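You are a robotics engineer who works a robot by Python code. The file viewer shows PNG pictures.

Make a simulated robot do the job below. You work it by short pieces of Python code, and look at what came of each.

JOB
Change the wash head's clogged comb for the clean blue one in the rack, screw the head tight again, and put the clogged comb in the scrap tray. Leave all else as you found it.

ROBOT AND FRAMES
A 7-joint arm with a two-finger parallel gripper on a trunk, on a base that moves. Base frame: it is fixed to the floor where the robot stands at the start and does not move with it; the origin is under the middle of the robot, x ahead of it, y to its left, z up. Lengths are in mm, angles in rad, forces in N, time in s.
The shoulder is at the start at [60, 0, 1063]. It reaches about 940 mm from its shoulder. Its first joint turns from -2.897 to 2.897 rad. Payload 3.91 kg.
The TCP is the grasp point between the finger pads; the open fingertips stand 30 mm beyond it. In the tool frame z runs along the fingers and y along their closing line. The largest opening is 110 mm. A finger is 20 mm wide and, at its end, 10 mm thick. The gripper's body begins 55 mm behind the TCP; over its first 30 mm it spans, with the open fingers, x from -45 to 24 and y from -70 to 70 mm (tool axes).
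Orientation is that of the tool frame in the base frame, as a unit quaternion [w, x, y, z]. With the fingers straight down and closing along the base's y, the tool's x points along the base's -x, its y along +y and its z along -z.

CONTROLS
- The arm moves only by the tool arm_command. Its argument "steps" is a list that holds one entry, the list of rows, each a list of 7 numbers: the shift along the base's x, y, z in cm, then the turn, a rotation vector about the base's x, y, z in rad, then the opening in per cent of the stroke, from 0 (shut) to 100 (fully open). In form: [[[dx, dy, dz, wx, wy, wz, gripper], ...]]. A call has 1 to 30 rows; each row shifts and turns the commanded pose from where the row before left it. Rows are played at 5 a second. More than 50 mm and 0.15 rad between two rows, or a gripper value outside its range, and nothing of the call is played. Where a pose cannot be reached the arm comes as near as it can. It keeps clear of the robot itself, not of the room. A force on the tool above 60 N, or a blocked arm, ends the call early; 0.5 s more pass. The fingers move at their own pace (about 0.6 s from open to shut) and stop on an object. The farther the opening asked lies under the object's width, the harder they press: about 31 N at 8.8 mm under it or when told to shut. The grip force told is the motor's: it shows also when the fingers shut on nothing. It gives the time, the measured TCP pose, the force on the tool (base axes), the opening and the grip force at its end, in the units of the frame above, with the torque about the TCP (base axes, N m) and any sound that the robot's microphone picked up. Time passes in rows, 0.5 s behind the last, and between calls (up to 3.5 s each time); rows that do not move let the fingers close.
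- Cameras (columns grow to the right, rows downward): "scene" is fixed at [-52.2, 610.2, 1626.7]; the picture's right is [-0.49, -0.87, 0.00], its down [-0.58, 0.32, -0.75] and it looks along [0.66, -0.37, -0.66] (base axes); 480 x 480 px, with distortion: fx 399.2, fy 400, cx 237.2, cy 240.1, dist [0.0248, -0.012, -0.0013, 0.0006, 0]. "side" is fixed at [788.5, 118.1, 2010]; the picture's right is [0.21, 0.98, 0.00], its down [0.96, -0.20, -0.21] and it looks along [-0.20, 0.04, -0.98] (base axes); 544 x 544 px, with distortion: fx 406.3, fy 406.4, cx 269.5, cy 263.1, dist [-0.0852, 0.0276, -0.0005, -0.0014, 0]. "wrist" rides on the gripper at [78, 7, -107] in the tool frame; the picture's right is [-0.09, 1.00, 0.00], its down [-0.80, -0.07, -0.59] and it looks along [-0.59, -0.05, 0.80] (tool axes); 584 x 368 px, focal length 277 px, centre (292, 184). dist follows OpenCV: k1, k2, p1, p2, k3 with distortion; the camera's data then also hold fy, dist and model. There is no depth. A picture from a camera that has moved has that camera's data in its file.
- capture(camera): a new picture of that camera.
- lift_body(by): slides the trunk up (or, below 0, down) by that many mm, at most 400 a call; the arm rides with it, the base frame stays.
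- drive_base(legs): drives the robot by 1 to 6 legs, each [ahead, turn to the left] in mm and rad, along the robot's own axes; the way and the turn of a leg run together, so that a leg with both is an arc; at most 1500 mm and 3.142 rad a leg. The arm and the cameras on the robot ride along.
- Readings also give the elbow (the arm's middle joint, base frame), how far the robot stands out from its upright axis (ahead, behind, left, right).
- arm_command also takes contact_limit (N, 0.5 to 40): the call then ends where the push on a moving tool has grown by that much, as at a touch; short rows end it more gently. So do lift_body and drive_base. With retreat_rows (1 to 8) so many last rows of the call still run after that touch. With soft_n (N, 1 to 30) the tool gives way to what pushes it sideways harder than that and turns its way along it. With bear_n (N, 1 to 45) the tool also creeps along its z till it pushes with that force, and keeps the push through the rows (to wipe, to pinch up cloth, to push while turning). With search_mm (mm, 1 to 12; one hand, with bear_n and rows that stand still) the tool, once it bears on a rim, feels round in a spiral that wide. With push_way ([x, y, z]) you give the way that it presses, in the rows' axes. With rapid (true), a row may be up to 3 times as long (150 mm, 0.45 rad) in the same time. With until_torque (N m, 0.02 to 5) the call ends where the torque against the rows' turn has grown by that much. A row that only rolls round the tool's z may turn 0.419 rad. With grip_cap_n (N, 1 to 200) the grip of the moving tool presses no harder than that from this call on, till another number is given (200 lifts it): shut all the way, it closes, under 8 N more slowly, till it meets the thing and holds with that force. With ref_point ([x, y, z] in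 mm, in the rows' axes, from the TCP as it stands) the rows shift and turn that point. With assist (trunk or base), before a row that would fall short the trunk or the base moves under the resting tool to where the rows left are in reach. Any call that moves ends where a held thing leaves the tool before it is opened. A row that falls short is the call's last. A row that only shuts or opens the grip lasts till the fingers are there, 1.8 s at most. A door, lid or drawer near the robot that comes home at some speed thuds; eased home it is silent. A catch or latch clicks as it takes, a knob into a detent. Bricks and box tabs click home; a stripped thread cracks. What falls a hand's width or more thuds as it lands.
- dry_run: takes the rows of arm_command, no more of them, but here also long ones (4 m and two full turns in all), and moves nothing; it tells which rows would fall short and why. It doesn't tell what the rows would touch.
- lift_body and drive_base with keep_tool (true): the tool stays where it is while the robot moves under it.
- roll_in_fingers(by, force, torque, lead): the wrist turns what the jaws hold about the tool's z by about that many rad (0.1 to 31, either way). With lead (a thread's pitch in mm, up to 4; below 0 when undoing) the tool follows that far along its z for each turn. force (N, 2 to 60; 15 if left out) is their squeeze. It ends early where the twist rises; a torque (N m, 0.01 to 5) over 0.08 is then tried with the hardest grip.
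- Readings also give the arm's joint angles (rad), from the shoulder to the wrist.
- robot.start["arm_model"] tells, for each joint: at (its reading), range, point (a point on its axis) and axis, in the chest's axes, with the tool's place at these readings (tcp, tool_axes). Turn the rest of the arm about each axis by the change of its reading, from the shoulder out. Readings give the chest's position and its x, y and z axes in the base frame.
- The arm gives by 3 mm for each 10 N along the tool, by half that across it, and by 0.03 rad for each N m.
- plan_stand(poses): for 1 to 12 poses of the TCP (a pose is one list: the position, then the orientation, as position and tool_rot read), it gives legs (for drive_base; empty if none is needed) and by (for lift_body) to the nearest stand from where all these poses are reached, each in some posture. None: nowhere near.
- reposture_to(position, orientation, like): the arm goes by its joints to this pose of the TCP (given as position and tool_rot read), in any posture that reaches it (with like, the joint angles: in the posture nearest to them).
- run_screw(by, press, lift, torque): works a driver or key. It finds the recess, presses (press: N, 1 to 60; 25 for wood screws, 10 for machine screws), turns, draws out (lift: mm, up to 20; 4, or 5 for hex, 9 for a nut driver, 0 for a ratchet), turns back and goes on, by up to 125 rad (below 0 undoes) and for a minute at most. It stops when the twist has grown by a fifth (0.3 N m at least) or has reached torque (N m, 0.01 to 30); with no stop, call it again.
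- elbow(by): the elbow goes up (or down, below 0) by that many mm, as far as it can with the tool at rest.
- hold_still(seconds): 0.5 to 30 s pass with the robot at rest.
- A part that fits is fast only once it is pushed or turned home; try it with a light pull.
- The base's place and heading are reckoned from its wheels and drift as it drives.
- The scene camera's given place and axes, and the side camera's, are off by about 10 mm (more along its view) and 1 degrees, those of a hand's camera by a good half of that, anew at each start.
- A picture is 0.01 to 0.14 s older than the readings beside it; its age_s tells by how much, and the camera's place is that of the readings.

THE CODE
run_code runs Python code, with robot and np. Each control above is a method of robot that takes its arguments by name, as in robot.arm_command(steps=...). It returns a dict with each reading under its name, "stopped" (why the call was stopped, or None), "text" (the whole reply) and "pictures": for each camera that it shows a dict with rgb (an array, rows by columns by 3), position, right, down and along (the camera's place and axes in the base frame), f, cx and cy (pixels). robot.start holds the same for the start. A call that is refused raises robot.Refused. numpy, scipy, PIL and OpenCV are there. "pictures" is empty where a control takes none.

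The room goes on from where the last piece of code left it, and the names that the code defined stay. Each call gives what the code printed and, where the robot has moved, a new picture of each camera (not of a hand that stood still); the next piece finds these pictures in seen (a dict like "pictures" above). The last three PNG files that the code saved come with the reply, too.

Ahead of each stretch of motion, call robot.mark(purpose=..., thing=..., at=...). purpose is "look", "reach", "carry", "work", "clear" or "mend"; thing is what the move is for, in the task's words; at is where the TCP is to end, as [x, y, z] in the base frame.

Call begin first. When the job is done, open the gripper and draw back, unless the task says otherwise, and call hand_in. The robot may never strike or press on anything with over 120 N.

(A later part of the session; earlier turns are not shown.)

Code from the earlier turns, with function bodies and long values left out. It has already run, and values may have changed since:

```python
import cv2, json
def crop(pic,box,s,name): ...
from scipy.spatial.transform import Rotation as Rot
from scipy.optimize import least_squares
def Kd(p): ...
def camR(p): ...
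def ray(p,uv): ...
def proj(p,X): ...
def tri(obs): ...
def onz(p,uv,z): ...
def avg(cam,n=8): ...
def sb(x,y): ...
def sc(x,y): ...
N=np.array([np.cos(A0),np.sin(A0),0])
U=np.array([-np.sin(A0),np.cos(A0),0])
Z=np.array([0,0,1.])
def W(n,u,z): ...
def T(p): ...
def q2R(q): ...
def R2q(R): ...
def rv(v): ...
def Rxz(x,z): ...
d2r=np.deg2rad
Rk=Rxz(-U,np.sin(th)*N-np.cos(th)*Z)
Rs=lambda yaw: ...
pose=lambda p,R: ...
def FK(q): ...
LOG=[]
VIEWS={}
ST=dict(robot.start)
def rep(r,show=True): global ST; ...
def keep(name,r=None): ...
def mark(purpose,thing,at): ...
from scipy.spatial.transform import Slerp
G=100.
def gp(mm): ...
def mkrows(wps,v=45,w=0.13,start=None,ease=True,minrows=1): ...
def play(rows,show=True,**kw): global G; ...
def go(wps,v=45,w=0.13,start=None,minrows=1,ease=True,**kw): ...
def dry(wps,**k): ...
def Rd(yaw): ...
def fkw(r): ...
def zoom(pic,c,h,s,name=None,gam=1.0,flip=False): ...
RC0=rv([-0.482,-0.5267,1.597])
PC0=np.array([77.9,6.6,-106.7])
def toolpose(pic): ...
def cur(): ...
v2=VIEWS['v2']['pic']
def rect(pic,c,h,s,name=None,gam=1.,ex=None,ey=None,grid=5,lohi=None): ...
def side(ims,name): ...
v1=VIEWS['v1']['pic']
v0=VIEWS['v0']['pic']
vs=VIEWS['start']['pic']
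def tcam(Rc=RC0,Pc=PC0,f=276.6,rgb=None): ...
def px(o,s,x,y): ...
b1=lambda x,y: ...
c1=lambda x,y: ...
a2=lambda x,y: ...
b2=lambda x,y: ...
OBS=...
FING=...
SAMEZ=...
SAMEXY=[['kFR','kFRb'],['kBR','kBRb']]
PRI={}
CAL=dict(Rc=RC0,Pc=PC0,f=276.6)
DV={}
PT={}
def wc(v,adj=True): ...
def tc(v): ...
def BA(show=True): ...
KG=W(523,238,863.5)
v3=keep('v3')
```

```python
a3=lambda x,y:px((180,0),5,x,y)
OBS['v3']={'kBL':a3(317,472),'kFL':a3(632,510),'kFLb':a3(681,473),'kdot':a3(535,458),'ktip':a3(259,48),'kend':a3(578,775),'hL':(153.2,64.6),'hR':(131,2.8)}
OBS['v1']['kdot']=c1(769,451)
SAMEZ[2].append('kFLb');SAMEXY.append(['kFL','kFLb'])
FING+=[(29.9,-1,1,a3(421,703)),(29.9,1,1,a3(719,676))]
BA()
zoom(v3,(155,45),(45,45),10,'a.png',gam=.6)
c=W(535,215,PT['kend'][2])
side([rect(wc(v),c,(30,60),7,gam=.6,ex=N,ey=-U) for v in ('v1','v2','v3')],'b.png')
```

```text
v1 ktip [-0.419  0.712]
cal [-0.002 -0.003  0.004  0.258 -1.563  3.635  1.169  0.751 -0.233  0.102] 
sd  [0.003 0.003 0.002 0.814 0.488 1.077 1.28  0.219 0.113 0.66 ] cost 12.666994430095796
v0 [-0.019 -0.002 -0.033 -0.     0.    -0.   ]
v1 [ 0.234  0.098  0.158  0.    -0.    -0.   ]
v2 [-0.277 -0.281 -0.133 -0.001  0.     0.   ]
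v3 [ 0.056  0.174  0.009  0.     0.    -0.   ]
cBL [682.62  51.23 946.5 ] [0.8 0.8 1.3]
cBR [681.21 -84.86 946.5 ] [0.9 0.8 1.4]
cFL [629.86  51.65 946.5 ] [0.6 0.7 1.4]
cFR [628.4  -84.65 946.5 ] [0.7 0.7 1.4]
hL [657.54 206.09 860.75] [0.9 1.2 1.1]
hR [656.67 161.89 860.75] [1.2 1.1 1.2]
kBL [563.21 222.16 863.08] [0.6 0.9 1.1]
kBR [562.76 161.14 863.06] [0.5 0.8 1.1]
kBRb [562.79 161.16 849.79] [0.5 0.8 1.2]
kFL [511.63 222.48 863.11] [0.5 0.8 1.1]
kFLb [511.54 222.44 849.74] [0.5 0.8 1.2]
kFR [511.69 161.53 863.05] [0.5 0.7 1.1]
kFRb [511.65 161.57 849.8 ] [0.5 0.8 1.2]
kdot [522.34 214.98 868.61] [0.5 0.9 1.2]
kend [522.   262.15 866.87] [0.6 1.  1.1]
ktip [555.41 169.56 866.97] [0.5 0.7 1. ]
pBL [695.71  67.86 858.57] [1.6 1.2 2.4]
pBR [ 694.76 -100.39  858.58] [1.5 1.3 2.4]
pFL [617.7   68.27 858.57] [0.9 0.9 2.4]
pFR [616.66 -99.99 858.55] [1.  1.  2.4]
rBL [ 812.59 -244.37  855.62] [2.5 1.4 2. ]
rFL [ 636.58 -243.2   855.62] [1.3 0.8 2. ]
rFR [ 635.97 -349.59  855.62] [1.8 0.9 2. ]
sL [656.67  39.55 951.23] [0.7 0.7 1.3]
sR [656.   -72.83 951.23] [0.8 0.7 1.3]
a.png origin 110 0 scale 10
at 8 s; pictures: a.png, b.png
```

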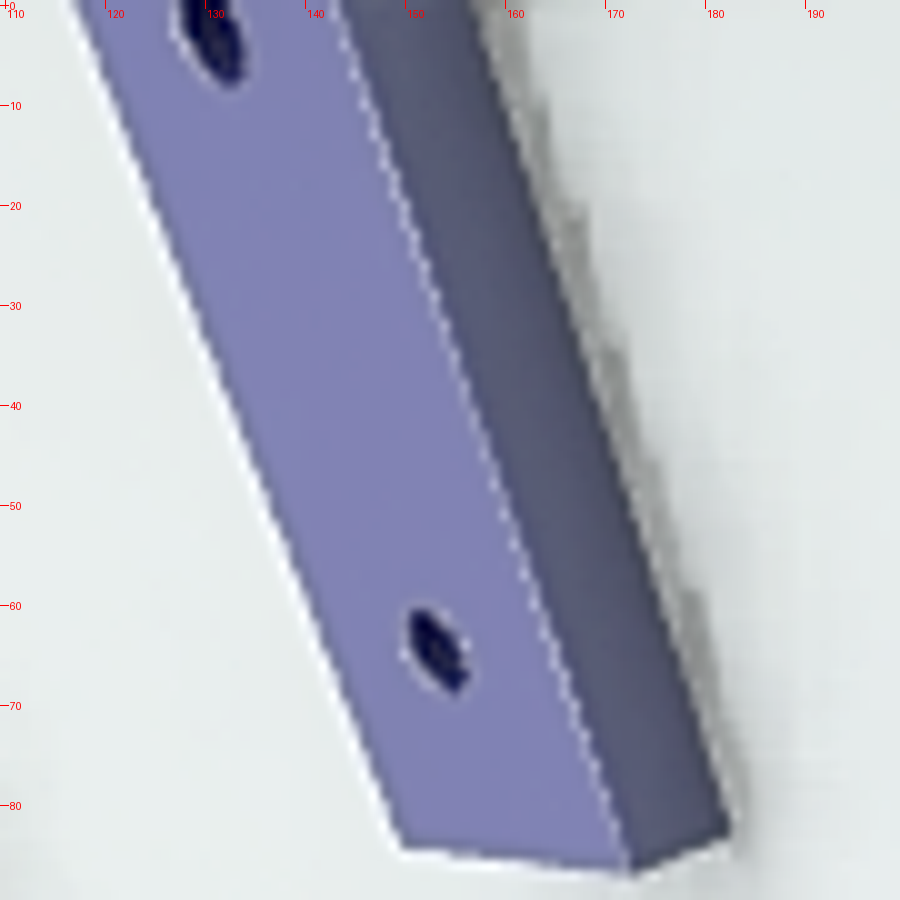

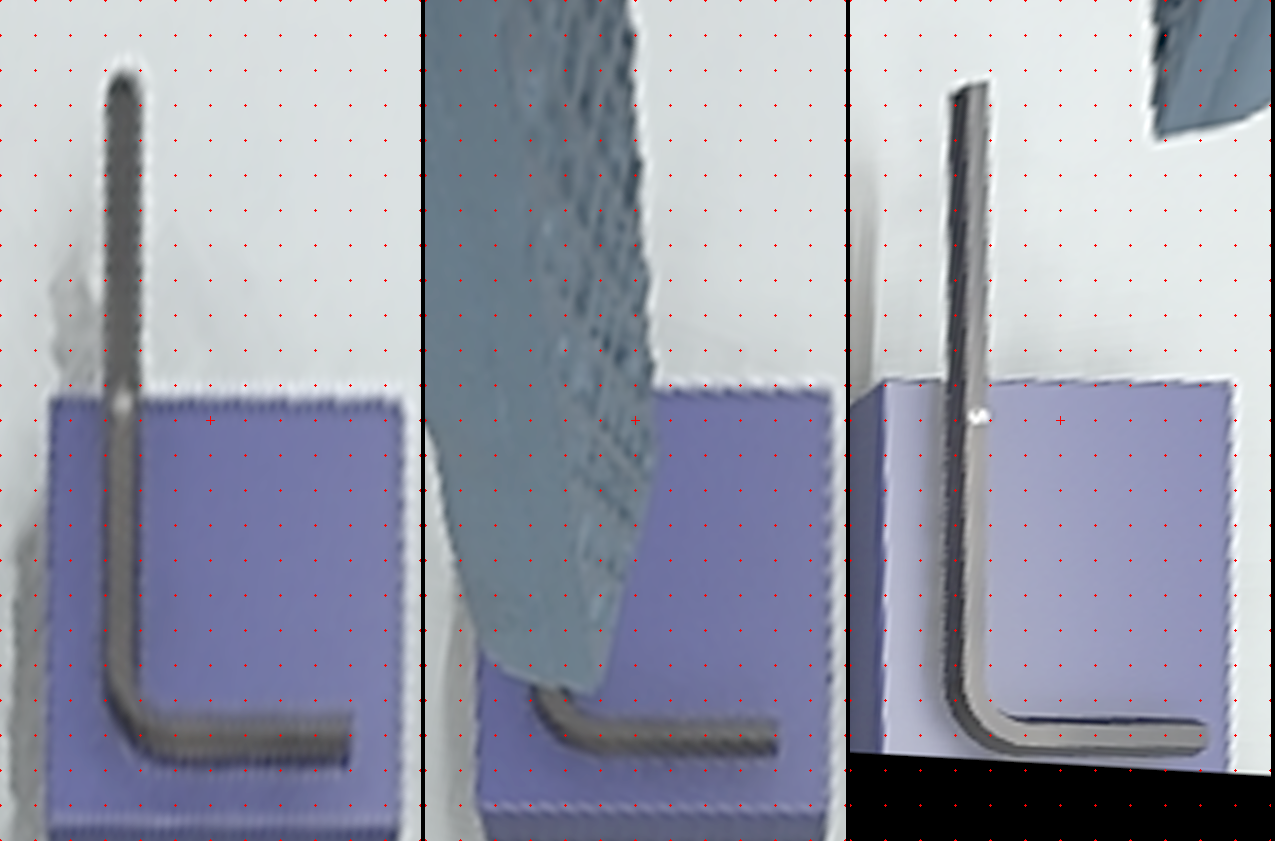

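```python
RZ=rv(Z*d2r(-0.35))
Rk=RZ@Rk
KG=W(522.4,236,865.6)
pk=KG-23*Rk[:,2]
mark('reach','hex key',pk)
r=go([(KG-27*Rk[:,2],Rk,gp(13))],v=16)
p,R=cur();print('key in tool',R.T@(KG-p),Rot.from_matrix(R@Rk.T).as_rotvec())
v4=keep('v4');zoom(v4,(290,105),(110,105),5,'a.png',gam=.7)
print(proj(wc('v4'),[PT['kdot'],PT['ktip'],PT['kBL'],PT['kFL']]))
```

```text
t 8.9 T [509.7 235.2 889.8] F [ 0.8 -0.2  0.2] M [-0.027  0.042  0.01 ] w 12.6 0.1 q [-1.243, 0.494, 0.098, 2.283, -1.478, 0.471, 0.789] stop None []
key in tool [ 0.552  1.022 28.777] [ 0.002  0.001 -0.001]
wrist noise 3.1572341743456125
a.png origin 180 0 scale 5
[[290.138 119.87 ]
 [219.357  16.37 ]
 [236.475 118.877]
 [315.218 131.945]]
at 9 s; pictures: scene, wrist, side, a.png
```

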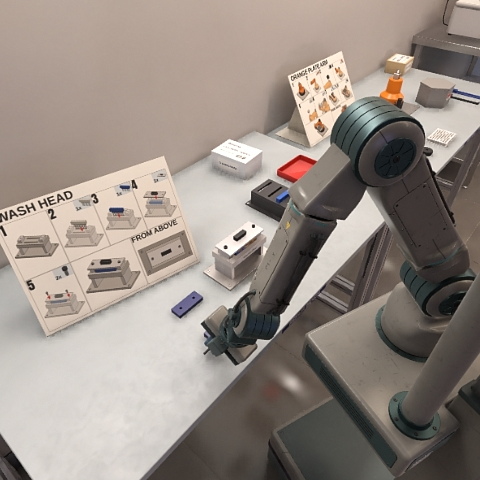

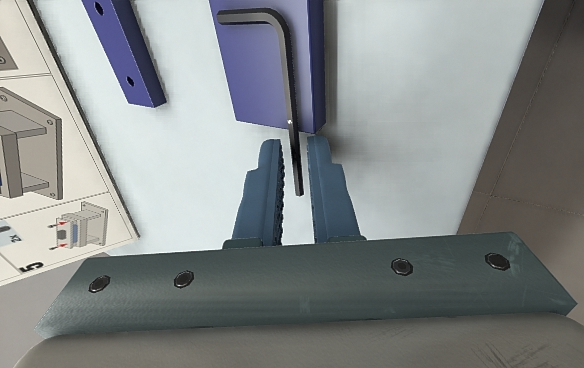

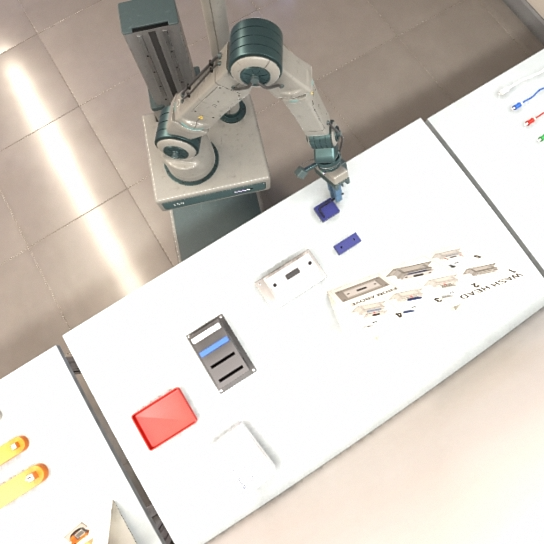

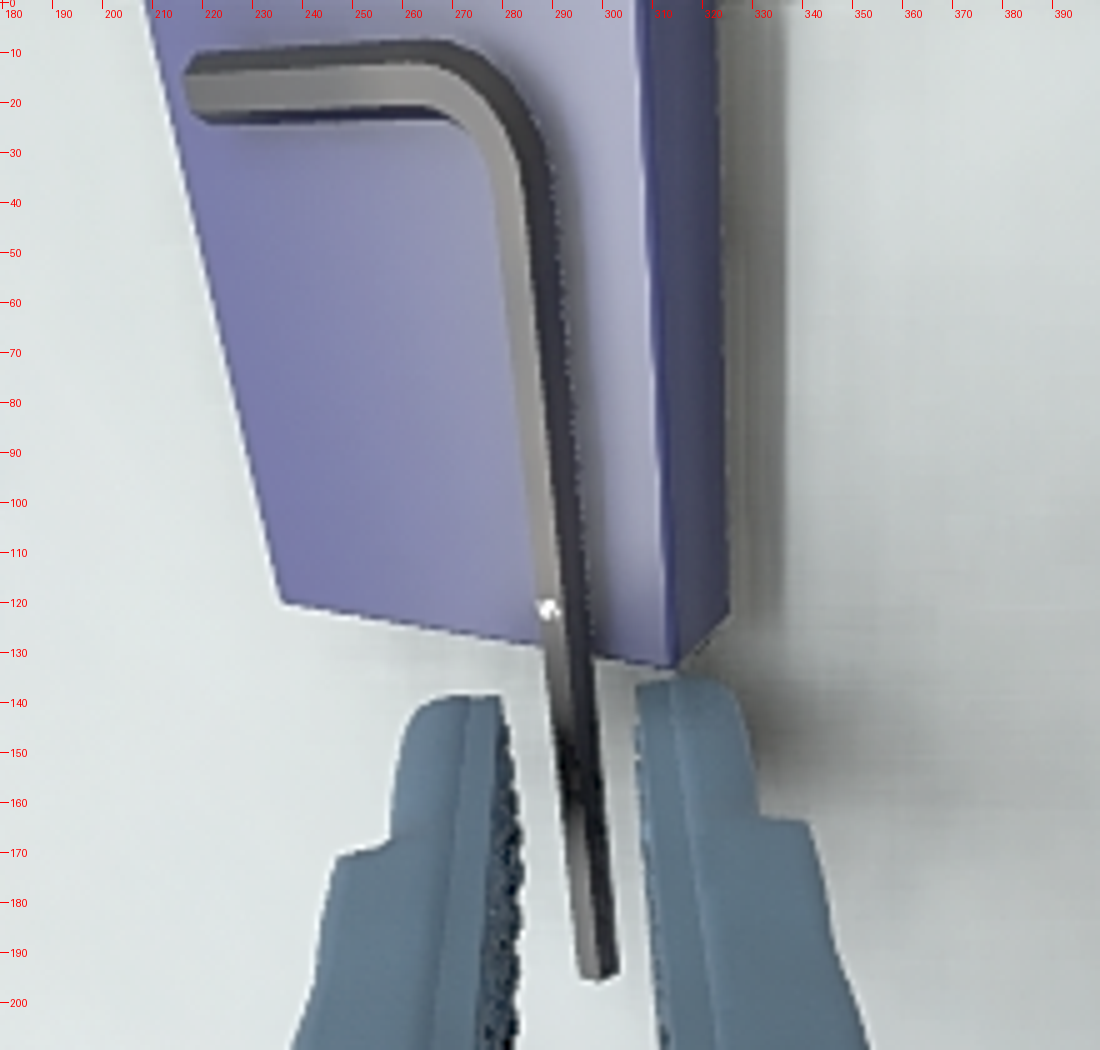

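```python
OBS['v4']={'kBL':a3(281,603),'kFL':a3(674,671),'kFLb':a3(729,614),'kdot':a3(548,609),'kend':a3(599,978),'hL':(129.2,81.8),'hR':(98.8,9.3)}
for v in ('v1','v2','v3'): OBS[v].pop('ktip',None)
FING+=[(12.6,-1,1,a3(500,696)),(12.6,1,1,a3(636,685))]
BA(['kdot','kend','kFL','kFLb','hL','hR','sL','sR'])
def vpose(v):
    p,R=toolpose(VIEWS[v]['pic']);return p+DV[v][:3],rv(DV[v][3:])@R
KG=W(T(PT['kdot'])[0]+.1,236,PT['kFL'][2]+2.5)
p,R=vpose('v4');kt=R.T@(KG-p);print(kt)
def rel(d=(0,0,0),w=(0,0,0),g=None,n=1):
    g=G if g is None else g
    return [[*map(float,np.array(d)/10/n),*map(float,np.array(w)/n),float(g)] for i in range(n)]
d=R@np.array([0,kt[1],kt[2]-23.5])
r=play(rel(d,n=2),contact_limit=6)
p2,R2=cur();print(R2.T@(KG-p2-DV['v4'][:3]))
if not r['stopped']:
    r=play(rel(g=0))
v5=keep('v5');zoom(v5,(290,105),(110,105),5,'a.png',gam=.7)
KEYPICK=cur();print(T(KEYPICK[0]))
```

```text
cal [-0.002 -0.004  0.004  0.526 -1.464  3.537  0.827  0.886 -0.209  0.139] 
sd  [0.003 0.003 0.002 0.703 0.463 1.013 1.221 0.158 0.105 0.658] cost 16.511770548747933
v0 [-0.016 -0.002 -0.033 -0.     0.    -0.   ]
v1 [ 0.184  0.128  0.15   0.001 -0.    -0.   ]
v2 [-0.341 -0.165 -0.047 -0.     0.     0.   ]
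v3 [-0.     0.246  0.563  0.    -0.001  0.   ]
v4 [ 0.154 -0.204 -0.7   -0.     0.001 -0.   ]
hL [657.14 205.89 862.3 ] [0.9 0.9 1. ]
hR [655.89 161.97 862.3 ] [1.1 0.8 1. ]
kFL [511.58 222.48 863.65] [0.4 0.7 1. ]
kFLb [511.53 222.39 850.18] [0.4 0.7 1.1]
kdot [522.25 214.87 869.2 ] [0.5 0.8 1.1]
kend [522.26 263.2  866.8 ] [0.5 1.3 1.3]
sL [656.5   39.52 951.72] [0.6 0.6 1.2]
sR [655.76 -72.9  951.72] [0.8 0.7 1.2]
[ 0.3    0.486 27.635]
t 9.8 T [509.9 235.  884.7] F [-0.3  0.   0.5] M [-0.001 -0.032 -0.01 ] w 12.6 0.1 q [-1.243, 0.504, 0.093, 2.281, -1.501, 0.468, 0.808] stop None []
[-0.654 -0.56  21.637]
t 10.3 T [510.1 235.2 884.6] F [ 0.3  0.4 -0.4] M [-0.001 -0.032  0.03 ] w 4.3 30.8 q [-1.243, 0.504, 0.093, 2.281, -1.501, 0.468, 0.808] stop None []
wrist noise 2.029926199639743
a.png origin 180 0 scale 5
[511.081 235.887 885.188]
at 10 s; pictures: scene, wrist, side, a.png
```

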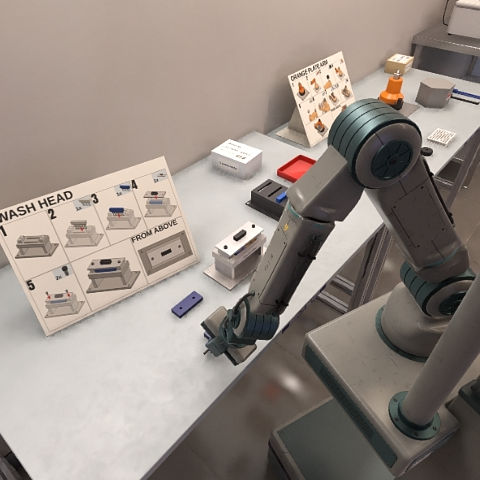

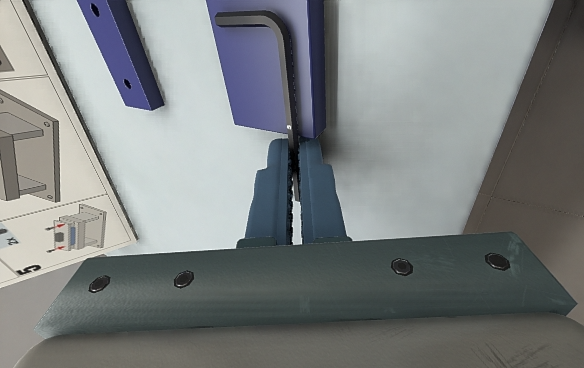

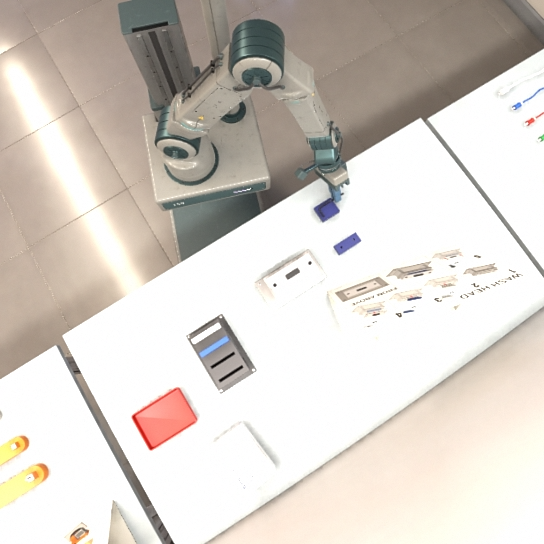

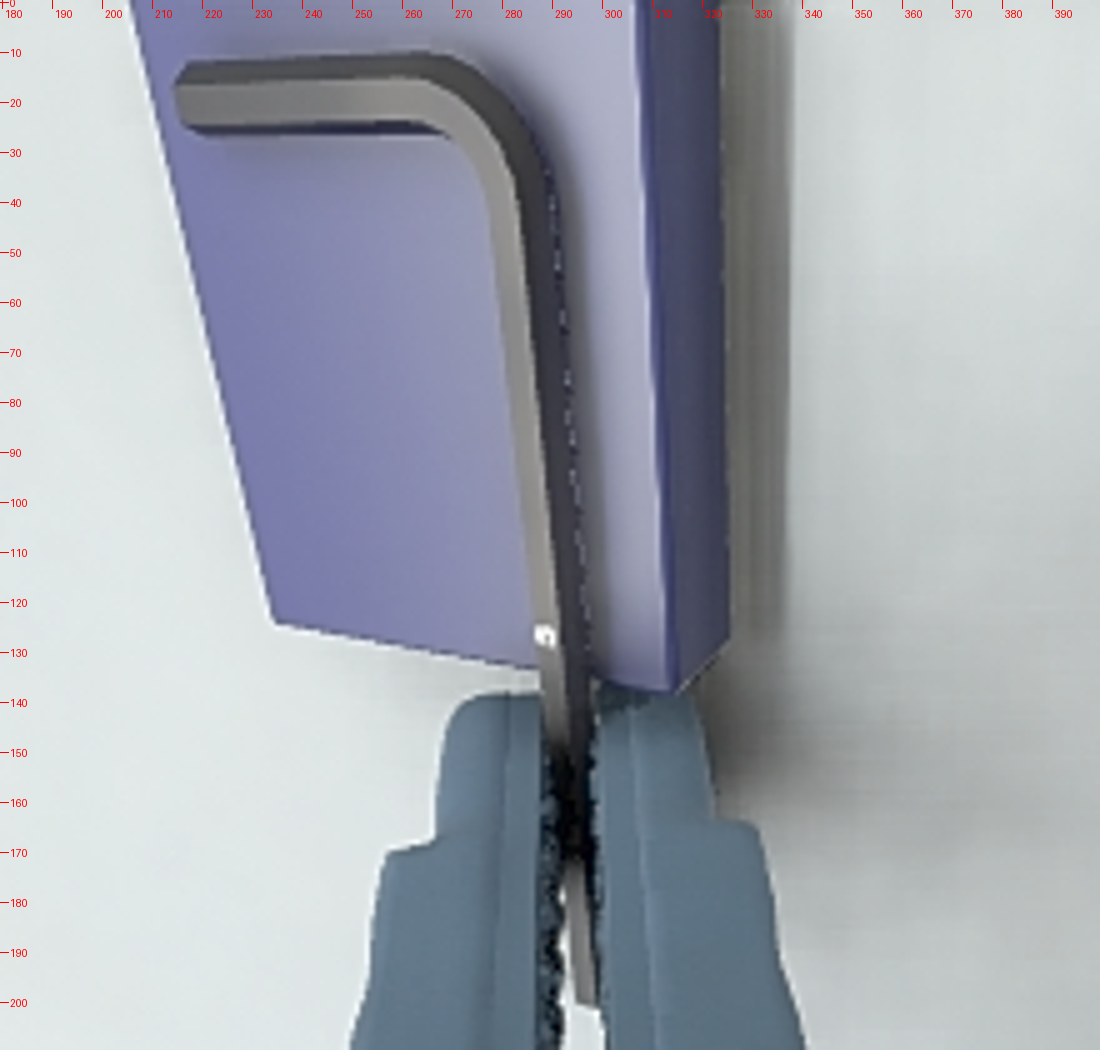

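```python
from PIL import ImageDraw
CH=np.array([148.4,1.3,1063.0])
for v,i in zip(['v0','v1','v2','v3','v4','v5'],[0,1,2,3,4,6]):
    f=FK(LOG[i]['joint angles'])[0]+CH
    print(v,'cam-fk',toolpose(VIEWS[v]['pic'])[0]-f,'pos-fk',np.array(LOG[i]['position'])-f,'adj-fk',vpose(v)[0]-f if v in DV else None,LOG[i]['chest position'])
OBS['v5']={'kBL':a3(273,623),'kFL':a3(676,692),'kFLb':a3(731,638)}
BA(False)
# key frame: origin at short tip, x along the long arm, z up the short arm
LS=33.0
def keyedges():
    path=[((0,0,0),(1,0,0)),((0,0,LS-9),(1,0,0))]+[((9-9*np.cos(a),0,LS-9+9*np.sin(a)),(np.cos(a),0,-np.sin(a))) for a in np.linspace(0,np.pi/2,7)[1:]]+[((93,0,LS),(0,0,-1))]
    E=[np.array([np.array(c)+2.887*(np.cos(k*np.pi/3)*np.array(e)+np.sin(k*np.pi/3)*np.array([0,1,0])) for c,e in path]) for k in range(6)]
    return E+[np.array([E[k%6][0] for k in range(7)])]
def overlay(cam,lines,c,h,s,name=None,gam=.7):
    im=zoom(cam,c,h,s,gam=gam);hx,hy=(h,h) if np.isscalar(h) else h;o=np.array([int(round(c[0]))-hx,int(round(c[1]))-hy]);d=ImageDraw.Draw(im)
    for L in lines:
        col=(0,255,0)
        if isinstance(L,tuple): L,col=L
        uv=(proj(cam,L)-o+.5)*s;d.line([tuple(x) for x in uv],fill=col)
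    if name: im.save(name);print(name,'origin',o,s)
    return im
p5,R5=vpose('v5');ztop=PT['kFL'][2]+5
e1,e2=onz(wc('v5'),a3(175,85),ztop),onz(wc('v5'),a3(182,123),ztop);print(T(e1),T(e2),T(onz(wc('v5'),a3(545,635),ztop+.5)),T(onz(wc('v5'),a3(400,78),ztop)),T(onz(wc('v5'),a3(410,120),ztop)))
tipw=(e1+e2)/2-2.5*Z
lx=-R5[:,0].copy();lx[2]=0;lx/=np.linalg.norm(lx)
KRw=Rxz(lx,np.cross(Z,lx));print(T(KRw.T))
KT=R5.T@(tipw-p5);KR=R5.T@KRw;print(KT,KR)
KHOME=(tipw.copy(),KRw.copy())
overlay(tc('v5'),[KT+e@KR.T for e in keyedges()],(270,105),(80,105),5,'a.png')
def keypose(tip,az):
    """tool pose with short arm upright, tip at 'tip', long arm at azimuth az (deg from N toward U)"""
    Rw=Rxz(np.cos(d2r(az))*N+np.sin(d2r(az))*U,Z);R=Rw@KR.T;return np.array(tip)-R@KT,R
def simq(rows,q=None,every=2):
    q=np.array(ST['joint angles'] if q is None else q,float);p,R,_=FK(q)
    for i,r in enumerate(rows):
        for k in range(5):
            p=p+np.array(r[:3])*2;R=rv(np.array(r[3:6])/5)@R
            for it in range(3):
                pp,RR,_=FK(q);e=np.r_[(p-pp)/300,Rot.from_matrix(R@RR.T).as_rotvec()]
                J=np.array([np.r_[(FK(q+1e-4*np.eye(7)[j])[0]-pp)/300,Rot.from_matrix(FK(q+1e-4*np.eye(7)[j])[1]@RR.T).as_rotvec()]/1e-4 for j in range(7)]).T
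                q=q+J.T@np.linalg.solve(J@J.T+1e-4*np.eye(6),e)
        if i%every==0 or i==len(rows)-1: print(i,q.round(2))
    return q
pa,Ra=keypose(PT['sL']+Z*22,-60)
p0,R0=cur()
sl=Slerp([0,1],Rot.from_matrix([R0,Ra]))
wps=[(p0+Z*25,R0,0),(W(560,170,1010),sl(.3).as_matrix(),0),(pa+Z*25-N*15+U*15,sl(.92).as_matrix(),0),(pa,Ra,0)]
rows=mkrows(wps);print(len(rows),T(pa));qq=simq(rows)
print(robot.dry_run(steps=[rows[:30]])['text'])
p,R=p0,R0
for r_ in rows:
    p=p+np.array(r_[:3])*10;R=rv(r_[3:6])@R;print(T(p).round(),T(p+R@KT).round(),T(p+R@PC0).round())
```

```text
v0 cam-fk [-0.054 -1.756 -0.473] pos-fk [ 0.253 -2.381 -0.399] adj-fk [-0.07  -1.758 -0.506] [148.6, 1.2, 1063.0]
v1 cam-fk [ 0.182 -1.452 -0.255] pos-fk [-0.374 -0.814 -1.65 ] adj-fk [ 0.366 -1.323 -0.105] [148.1, 1.3, 1063.0]
v2 cam-fk [ 1.191 -0.182 -0.225] pos-fk [ 0.44  -1.954 -1.017] adj-fk [ 0.85  -0.347 -0.272] [148.3, 1.4, 1063.0]
v3 cam-fk [ 0.659 -1.181  0.062] pos-fk [ 1.587 -0.871 -0.663] adj-fk [ 0.659 -0.935  0.625] [148.3, 1.4, 1063.0]
v4 cam-fk [ 0.94  -0.351  1.828] pos-fk [ 2.222 -1.403  0.591] adj-fk [ 1.094 -0.555  1.128] [148.2, 1.3, 1063.0]
v5 cam-fk [ 1.215 -0.737 -0.723] pos-fk [ 0.512 -1.778 -1.312] adj-fk None [148.3, 1.4, 1063.0]
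cal [-0.001 -0.003  0.004  0.371 -1.412  3.468  0.958  0.87  -0.22   0.155] 
sd  [0.002 0.003 0.002 0.688 0.45  1.013 1.23  0.158 0.105 0.656] cost 18.84518348802473
[554.583 168.28  868.116] [554.773 171.173 868.116] [522.469 215.184 868.616] [530.531 168.677 868.116] [530.138 171.605 868.116]
[[ 0.005  1.     0.   ]
 [ 0.     0.    -1.   ]
 [-1.     0.005  0.   ]]
[ 66.172 -28.014  39.135] [[-1.     0.001  0.   ]
 [ 0.     0.5    0.866]
 [ 0.001  0.866 -0.5  ]]
a.png origin [190   0] 5
23 [ 672.389  -27.814 1017.294]
0 [-1.22  0.45  0.12  2.28 -1.39  0.48  0.68]
2 [-1.12  0.3   0.15  2.29 -1.15  0.41  0.59]
4 [-0.97  0.2   0.18  2.31 -0.91  0.31  0.48]
6 [-0.76  0.14  0.25  2.33 -0.59  0.21  0.29]
8 [-0.38  0.12  0.52  2.35 -0.13  0.13 -0.03]
10 [ 0.27  0.16  1.08  2.38  0.28  0.07 -0.31]
12 [ 0.63  0.28  1.36  2.4   0.38  0.02 -0.3 ]
14 [ 0.79  0.41  1.46  2.42  0.43 -0.04 -0.24]
16 [ 0.89  0.54  1.49  2.42  0.48 -0.11 -0.18]
18 [ 0.94  0.67  1.51  2.42  0.53 -0.18 -0.1 ]
20 [ 0.96  0.8   1.52  2.42  0.58 -0.28 -0.01]
22 [ 0.93  0.97  1.48  2.42  0.55 -0.43  0.05]
every row is in reach
[511. 236. 907.] [555. 169. 887.] [452. 158. 996.]
[513. 234. 933.] [550. 166. 906.] [ 449.  154. 1017.]
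[518. 227. 955.] [549. 158. 921.] [ 449.  146. 1033.]
[527. 216. 973.] [550. 149. 933.] [ 452.  135. 1046.]
[536. 203. 988.] [553. 138. 941.] [ 456.  123. 1055.]
[547. 189. 999.] [556. 127. 947.] [ 460.  111. 1061.]
[ 556.  176. 1007.] [559. 119. 949.] [ 464.  100. 1064.]
[ 564.  164. 1012.] [560. 112. 949.] [ 467.   91. 1065.]
[ 571.  151. 1017.] [562. 106. 949.] [ 469.   83. 1065.]
[ 578.  138. 1021.] [564. 100. 950.] [ 471.   75. 1066.]
[ 585.  123. 1024.] [566.  93. 951.] [ 474.   66. 1067.]
[ 593.  109. 1028.] [569.  87. 952.] [ 477.   58. 1068.]
[ 600.   93. 1031.] [573.  81. 955.] [ 481.   50. 1070.]
[ 607.   78. 1033.] [577.  75. 957.] [ 485.   42. 1071.]
[ 614.   63. 1036.] [583.  70. 960.] [ 490.   34. 1074.]
[ 621.   48. 1038.] [589.  64. 964.] [ 496.   27. 1077.]
[ 628.   34. 1040.] [597.  59. 969.] [ 503.   20. 1080.]
[ 636.   20. 1041.] [605.  54. 973.] [ 511.   14. 1083.]
[ 643.    7. 1042.] [615.  50. 978.] [ 519.    8. 1087.]
[ 651.   -5. 1042.] [625.  46. 984.] [ 529.    4. 1091.]
[ 660.  -15. 1041.] [637.  43. 989.] [ 539.   -0. 1094.]
[ 668.  -24. 1026.] [650.  41. 979.] [ 551.   -3. 1083.]
[ 672.  -28. 1017.] [657.  39. 973.] [ 556.   -5. 1076.]
at 10 s; pictures: scene, wrist, side, a.png
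```

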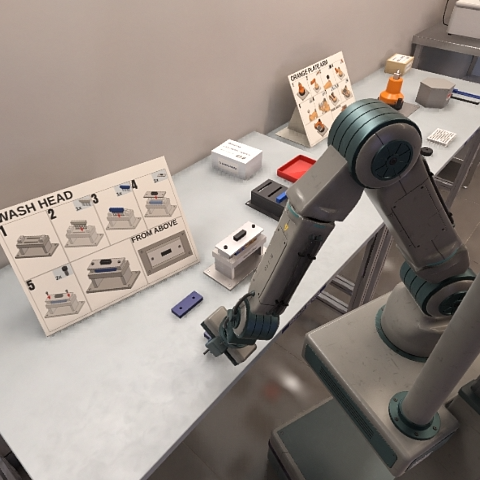

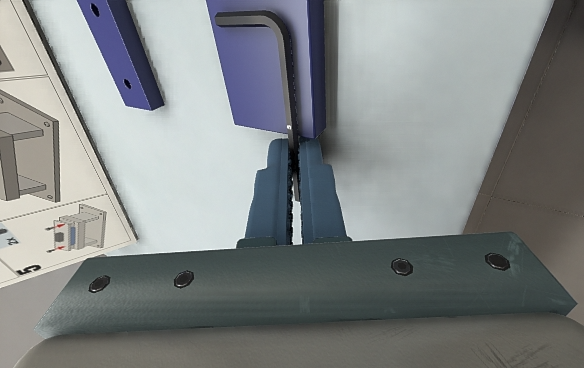

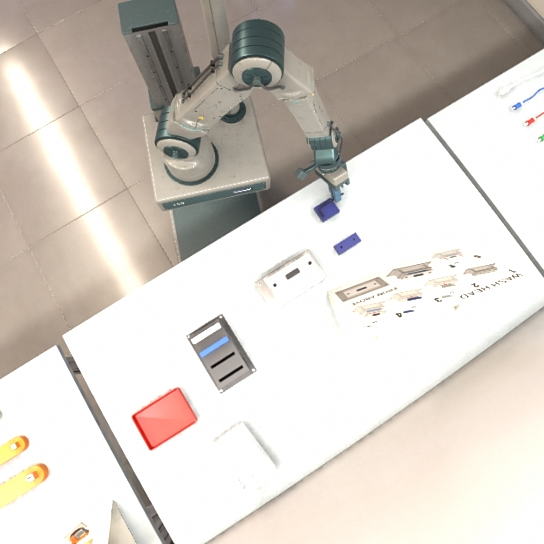

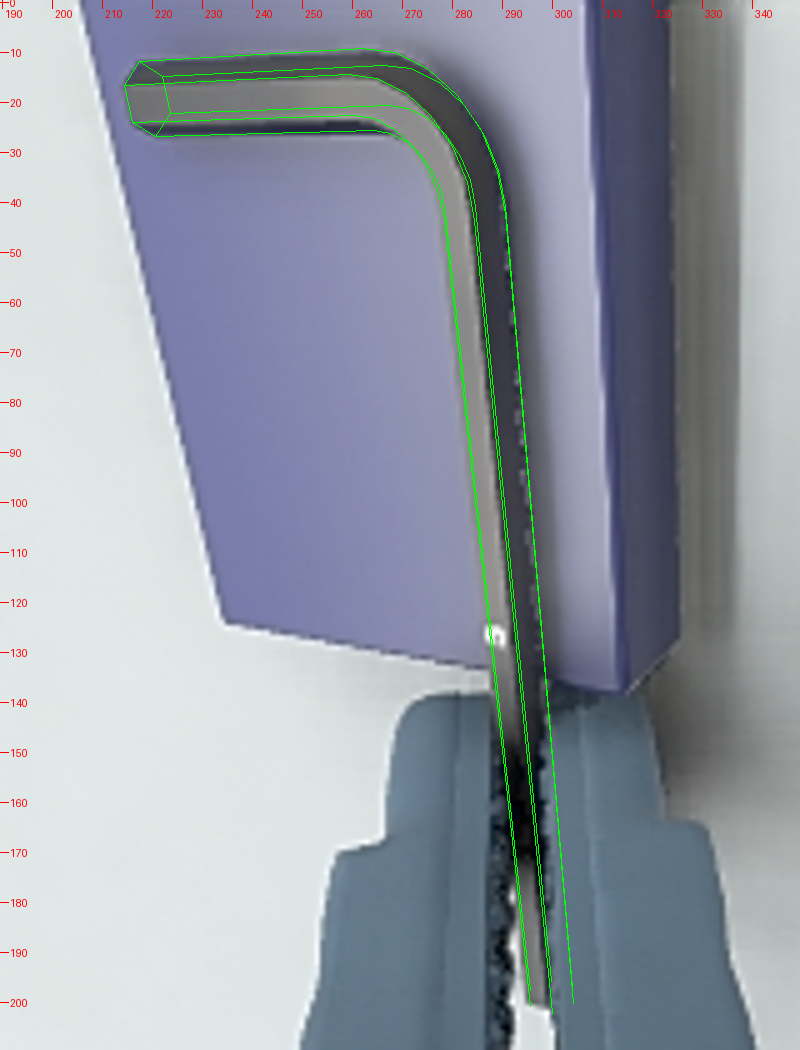

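```python
CH=np.array([149.1,0.1,1062.8])
def blend(r,pic):
    pf,Rf,_=FK(r['joint angles']);Rf=rv([0,0,-0.0011])@Rf;pf=rv([0,0,-0.0011])@pf+CH+[0,.45,0]
    R=camR(pic)@RC0.T;pc=np.array(pic['position'])-R@PC0
    return .66*pf+.17*pc+.17*np.array(r['position']), Rot.from_matrix([Rf,R,q2R(r['tool_rot'])]).mean([.4,.4,.2]).as_matrix()
def toolpose(pic): return pic['tp']
def cur(): return blend(ST,robot.capture(camera='wrist')['pictures']['wrist'])
def keep(name):
    ps=[robot.capture(camera='wrist')['pictures']['wrist'] for i in range(3)]
    pic=dict(ps[-1]);pic['rgb']=np.clip(np.mean([p['rgb'].astype(float) for p in ps],0)+.5,0,255).astype(np.uint8)
    pic['tp']=blend(ST,pic);VIEWS[name]=dict(pic=pic,w=ST['gripper_width'],r=LOG[-1]);return pic
for v,i in zip(['v0','v1','v2','v3','v4','v5'],[0,1,2,3,4,6]): VIEWS[v]['pic']['tp']=blend(LOG[i],VIEWS[v]['pic']);VIEWS[v]['r']=LOG[i]
BA(['sL','sR','kFL','kFLb'])
KEYPICK=cur();p0,R0=KEYPICK
pa,Ra=keypose(PT['sL']+Z*16,-60)
wps=[(p0+Z*25,R0,0),(W(560,170,1025),sl(.3).as_matrix(),0),(pa+Z*28-N*15+U*15,sl(.92).as_matrix(),0),(pa,Ra,0)]
mark('carry','hex key to the left screw',pa)
r=go(wps);print(r['text'])
p,R=cur();print(T(p+R@KT),T((R@KR).T))
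k1=keep('k1')
def circ(c,r,n=24,a0=0): return np.array([c+r*(np.cos(a)*N+np.sin(a)*U) for a in d2r(a0)+np.linspace(0,2*np.pi,n+1)])
def keylines(v):
    p,R=toolpose(VIEWS[v]['pic']);return [p+(KT+e@KR.T)@R.T for e in keyedges()]
overlay(wc('k1'),keylines('k1')+[circ(PT['sL'],5),circ(PT['sR'],5)],(220,115),(110,115),5,'a.png')
```

```text
cal [-0.002 -0.001  0.004  0.215 -1.506  3.234  0.854  0.894 -0.22   0.076] 
sd  [0.002 0.003 0.002 0.678 0.447 1.002 1.213 0.157 0.105 0.65 ] cost 14.146701223335175
v0 [ 0.021 -0.004 -0.02  -0.     0.    -0.   ]
v1 [ 0.07  -0.03   0.073  0.    -0.    -0.   ]
v2 [-0.224  0.096 -0.019  0.     0.     0.   ]
v3 [-0.194 -0.156 -0.021  0.    -0.     0.   ]
v4 [ 0.09   0.079 -0.135 -0.     0.    -0.   ]
v5 [ 0.234  0.013  0.121 -0.    -0.    -0.   ]
kFL [511.38 221.75 863.26] [0.4 0.7 0.9]
kFLb [511.33 221.7  850.02] [0.4 0.7 1. ]
sL [656.09  38.85 951.92] [0.6 0.6 1.1]
sR [655.52 -73.13 951.92] [0.8 0.7 1.2]
t 15.4 T [ 673.6  -28.3 1011.4] F [-0.   0.4 -1. ] M [0.022 0.002 0.01 ] w 4.3 30.5 q [0.559, 0.426, 0.873, 2.417, 2.431, 0.506, -1.539] stop None []
time_s: 15.4
position: [641.2, 208.3, 1011.4]
tool_rot: [0.167, 0.293, 0.816, 0.47]
ft_force: [-0.2, 0.4, -1.0]
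wrist_torque: [0.02, 0.01, 0.01]
gripper_width: 4.3
grasp_force: 30.5
joint angles: [0.559, 0.426, 0.873, 2.417, 2.431, 0.506, -1.539]
elbow: [374.7, -70.9, 1399.5]
joints allow a turn about the tool's z of: [5.061, -1.745]
trunk travel left (down, up): [-508.0, 102.0]
robot x, y, heading: [152.8, -1.9, -0.002]
stands out: [519.0, 250.0, 258.0, 258.0]
chest position: [148.5, 1.0, 1063.4]
chest axes: [[1.0, -0.0011, -0.0003], [0.0011, 1.0, 0.0002], [0.0003, -0.0002, 1.0]]
[656.473  38.023 967.528] [[ 0.503 -0.864 -0.004]
 [ 0.864  0.503 -0.002]
 [ 0.004 -0.002  1.   ]]
a.png origin [110   0] 5
at 15 s; pictures: scene, wrist, side, a.png
```

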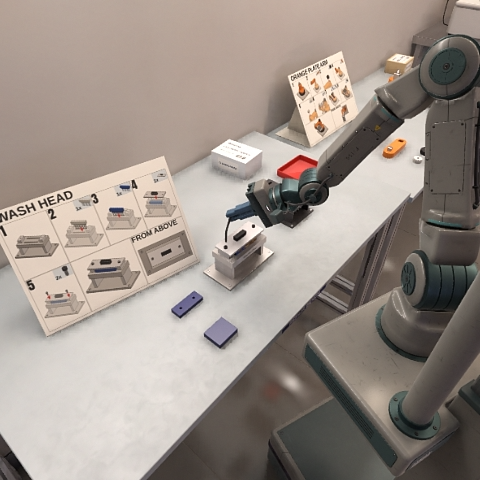

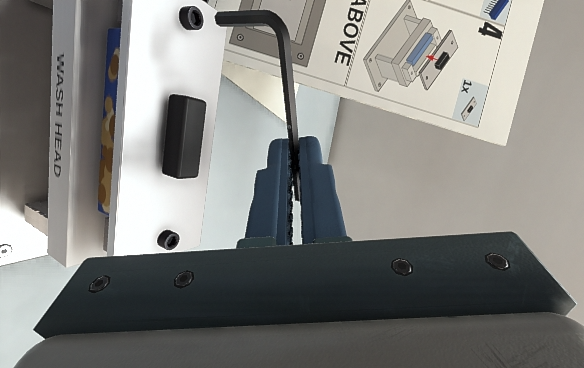

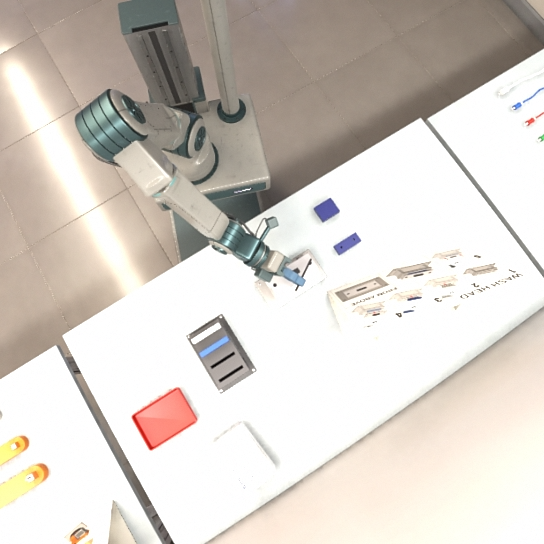

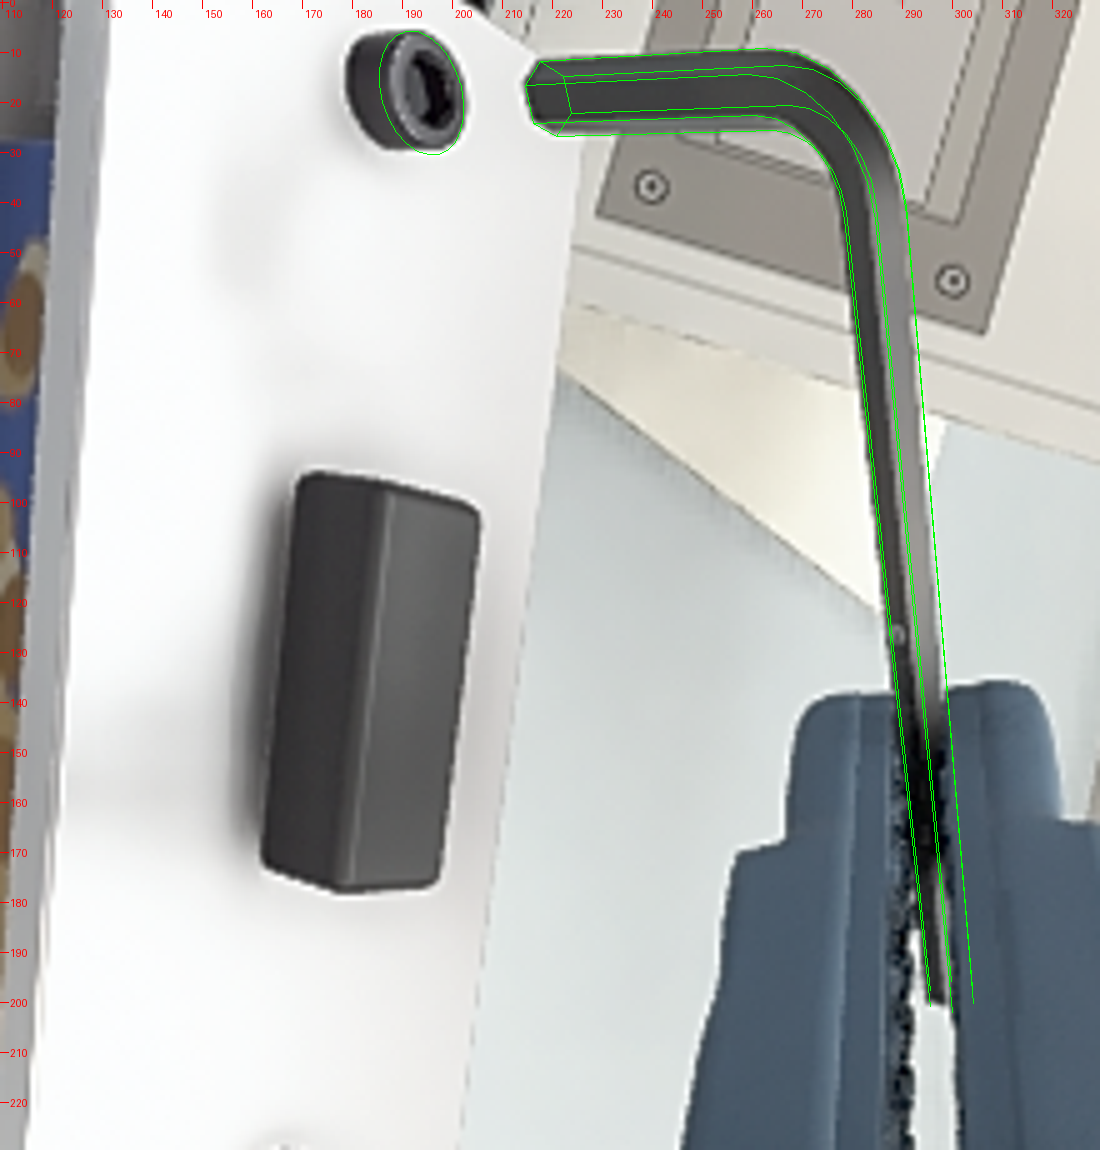

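```python
def headfit(v,X,r=5.,h=6.,thr=None):
    cam=wc(v);L=np.r_[circ(X,r-.4,36),circ(X-.5*Z,r,36),circ(X-h*Z,r,36)];uv=proj(cam,L)
    hull=cv2.convexHull(uv.astype(np.float32));m=cv2.moments(hull);cm=np.array([m['m10'],m['m01']])/m['m00']
    x0,y0=np.maximum(np.floor(uv.min(0)-5).astype(int),0);x1,y1=np.ceil(uv.max(0)+6).astype(int);s=8
    g=cv2.resize(cam['rgb'][y0:y1,x0:x1].mean(2).astype(np.float32),None,fx=s,fy=s,interpolation=cv2.INTER_LINEAR)
    t=thr or (np.percentile(g,85)*.6+60*.4)
    cs,_=cv2.findContours((g<t).astype(np.uint8),cv2.RETR_EXTERNAL,cv2.CHAIN_APPROX_NONE);c=cv2.convexHull(max(cs,key=cv2.contourArea));mm=cv2.moments(c)
    cb=(np.array([mm['m10'],mm['m01']])/mm['m00']+.5)/s-.5+[x0,y0]
    print(v,'shift',cb-cm,'size',np.sqrt(mm['m00']/s/s/m['m00']).round(3));return tuple(proj(cam,X)[0]+cb-cm)
OBS['k1']={}
for v,k in [('v1','sL'),('v1','sR'),('v2','sL'),('k1','sL')]: OBS[v][k]=headfit(v,PT[k])
BA(['sL','sR'])
side([rect(wc('v2'),PT['sL'],7,24,gam=.7,grid=2,lohi=(0,200)),rect(wc('k1'),PT['sL'],7,24,gam=.6,grid=2,lohi=(0,160)),rect(wc('k1'),PT['sR'],7,24,gam=.6,grid=2,lohi=(0,160)),rect(wc('v1'),PT['sR'],7,24,gam=.8,grid=2,lohi=(0,160))],'a.png')
zoom(k1,(100,225),(100,45),6,'b.png',gam=.7)
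side([zoom(k1,(195,20),(20,20),14,gam=.5),zoom(k1,(168,240),(20,20),14,gam=.5)],'c.png')
```

```text
v1 shift [0.295 0.636] size 0.967
v1 shift [0.115 0.244] size 0.94
v2 shift [-0.536  0.685] size 0.985
k1 shift [ 1.515 -0.634] size 0.988
cal [-0.002 -0.001  0.003  0.241 -1.527  3.09   0.933  0.897 -0.22  -0.014] 
sd  [0.002 0.003 0.002 0.643 0.429 0.798 1.209 0.133 0.101 0.502] cost 14.168558628133201
v0 [ 0.028 -0.004 -0.017 -0.     0.    -0.   ]
v1 [ 0.064 -0.022  0.066  0.    -0.    -0.   ]
v2 [-0.217  0.102  0.001  0.     0.     0.   ]
v3 [-0.195 -0.152 -0.013  0.    -0.     0.   ]
v4 [ 0.092  0.085 -0.136 -0.     0.    -0.   ]
v5 [ 0.235  0.016  0.123 -0.    -0.    -0.   ]
k1 [-0.009 -0.027 -0.024 -0.    -0.     0.   ]
sL [656.06  39.06 952.8 ] [0.6 0.5 0.9]
sR [655.17 -73.07 952.8 ] [0.7 0.6 0.9]
b.png origin 0 180 scale 6
at 15 s; pictures: a.png, b.png, c.png
```

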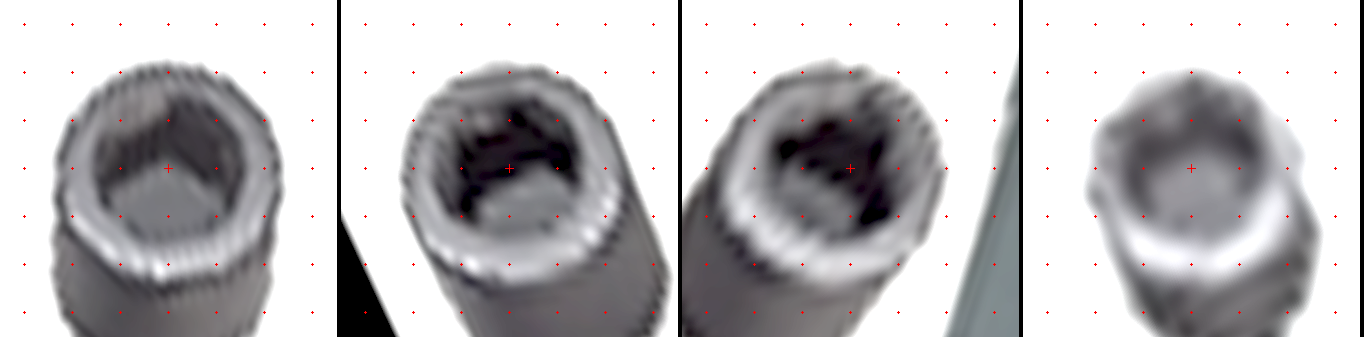

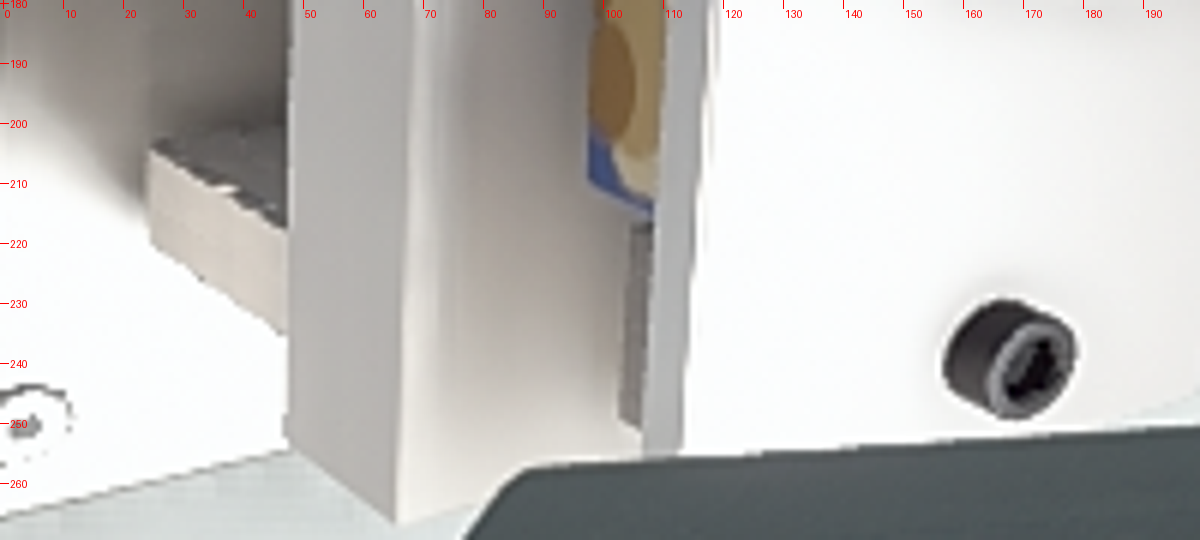

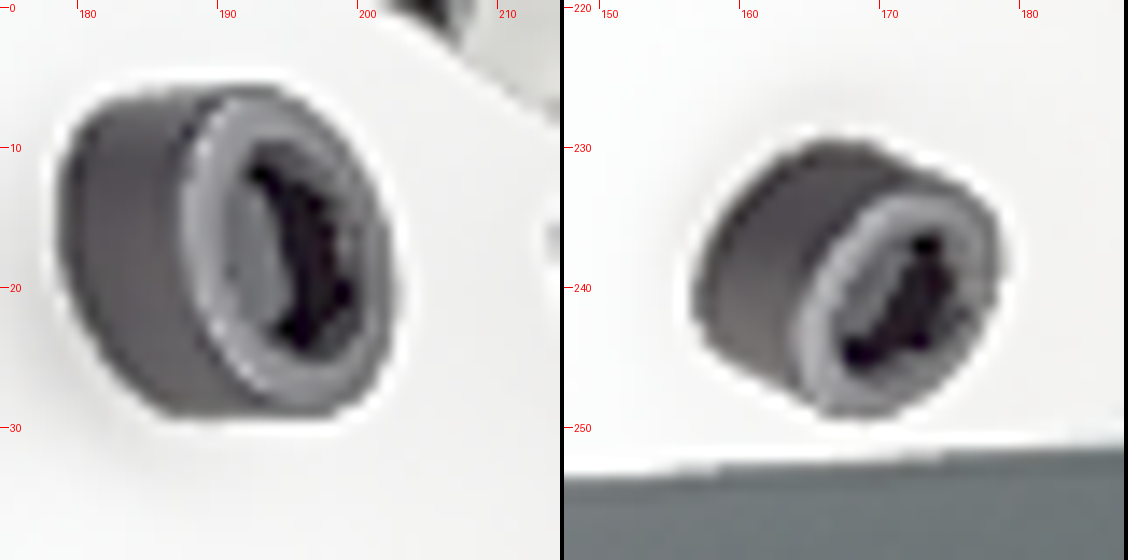

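```python
OBS['k1']['sR']=(171.3,241.0);OBS['k1']['pFR']=(3.7,250.6)
BA(['sL','sR','cFL','pFR'])
def keyinit():
    global KT,KR,KHOME
    p5,R5=vpose('v5');ztop=PT['kFL'][2]+5
    tipw=(onz(wc('v5'),a3(175,85),ztop)+onz(wc('v5'),a3(182,123),ztop))/2-2.5*Z
    KT=R5.T@(tipw-p5);KHOME=(tipw,KHOME[1]);print(KT)
keyinit()
def tipnow():
    p,R=cur();K=R@KR;l=T(K[:,0]);return p+R@KT,np.rad2deg(np.arctan2(l[1],l[0])),T(K[:,2])
def kshow(name,S,fn='a.png'):
    keep(name);t,az,up=tipnow();print('tip-screw',T(t-S).round(2),'az',round(az,1),'up',up)
    side([overlay(wc(name),keylines(name)+[(circ(S,5),(255,255,0))],(240,35),(55,35),7,gam=.55),zoom(wc(name),(215,22),(25,22),11,gam=.5)],fn)
pb,Rb=keypose(PT['sL']+Z*2,-64)
mark('work','left screw',pb)
r=go([(pb,Rb,0)],v=5)
kshow('k2',PT['sL'])
```

```text
cal [-0.001 -0.002  0.004  0.21  -1.428  3.113  0.925  0.877 -0.227 -0.092] 
sd  [0.002 0.002 0.002 0.555 0.349 0.757 1.008 0.132 0.1   0.47 ] cost 14.812233519667199
v0 [ 0.049 -0.    -0.01  -0.     0.    -0.   ]
v1 [ 0.059 -0.01   0.034  0.     0.    -0.   ]
v2 [-0.186  0.172 -0.057  0.     0.     0.   ]
v3 [-0.223 -0.155 -0.016  0.    -0.     0.   ]
v4 [ 0.101  0.089 -0.156 -0.     0.    -0.   ]
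v5 [ 0.245  0.014  0.11  -0.    -0.    -0.   ]
k1 [-0.047 -0.11   0.094 -0.     0.     0.   ]
cFL [629.43  51.05 947.24] [0.6 0.5 1. ]
pFR [ 616.34 -100.36  859.73] [0.5 0.4 1. ]
sL [656.44  39.15 952.38] [0.5 0.5 0.7]
sR [655.37 -72.86 952.34] [0.6 0.4 0.7]
[ 66.14  -28.144  39.152]
t 16.5 T [666.1 -27.7 998.3] F [-0.2  0.8 -0.2] M [-0.019  0.007  0.01 ] w 4.3 30.5 q [0.45, 0.414, 0.778, 2.463, 2.615, 0.579, -1.644] stop None []
tip-screw [-1.24  0.61  2.04] az -64.0 up [ 0.004 -0.002  1.   ]
at 16 s; pictures: scene, wrist, side, a.png
```

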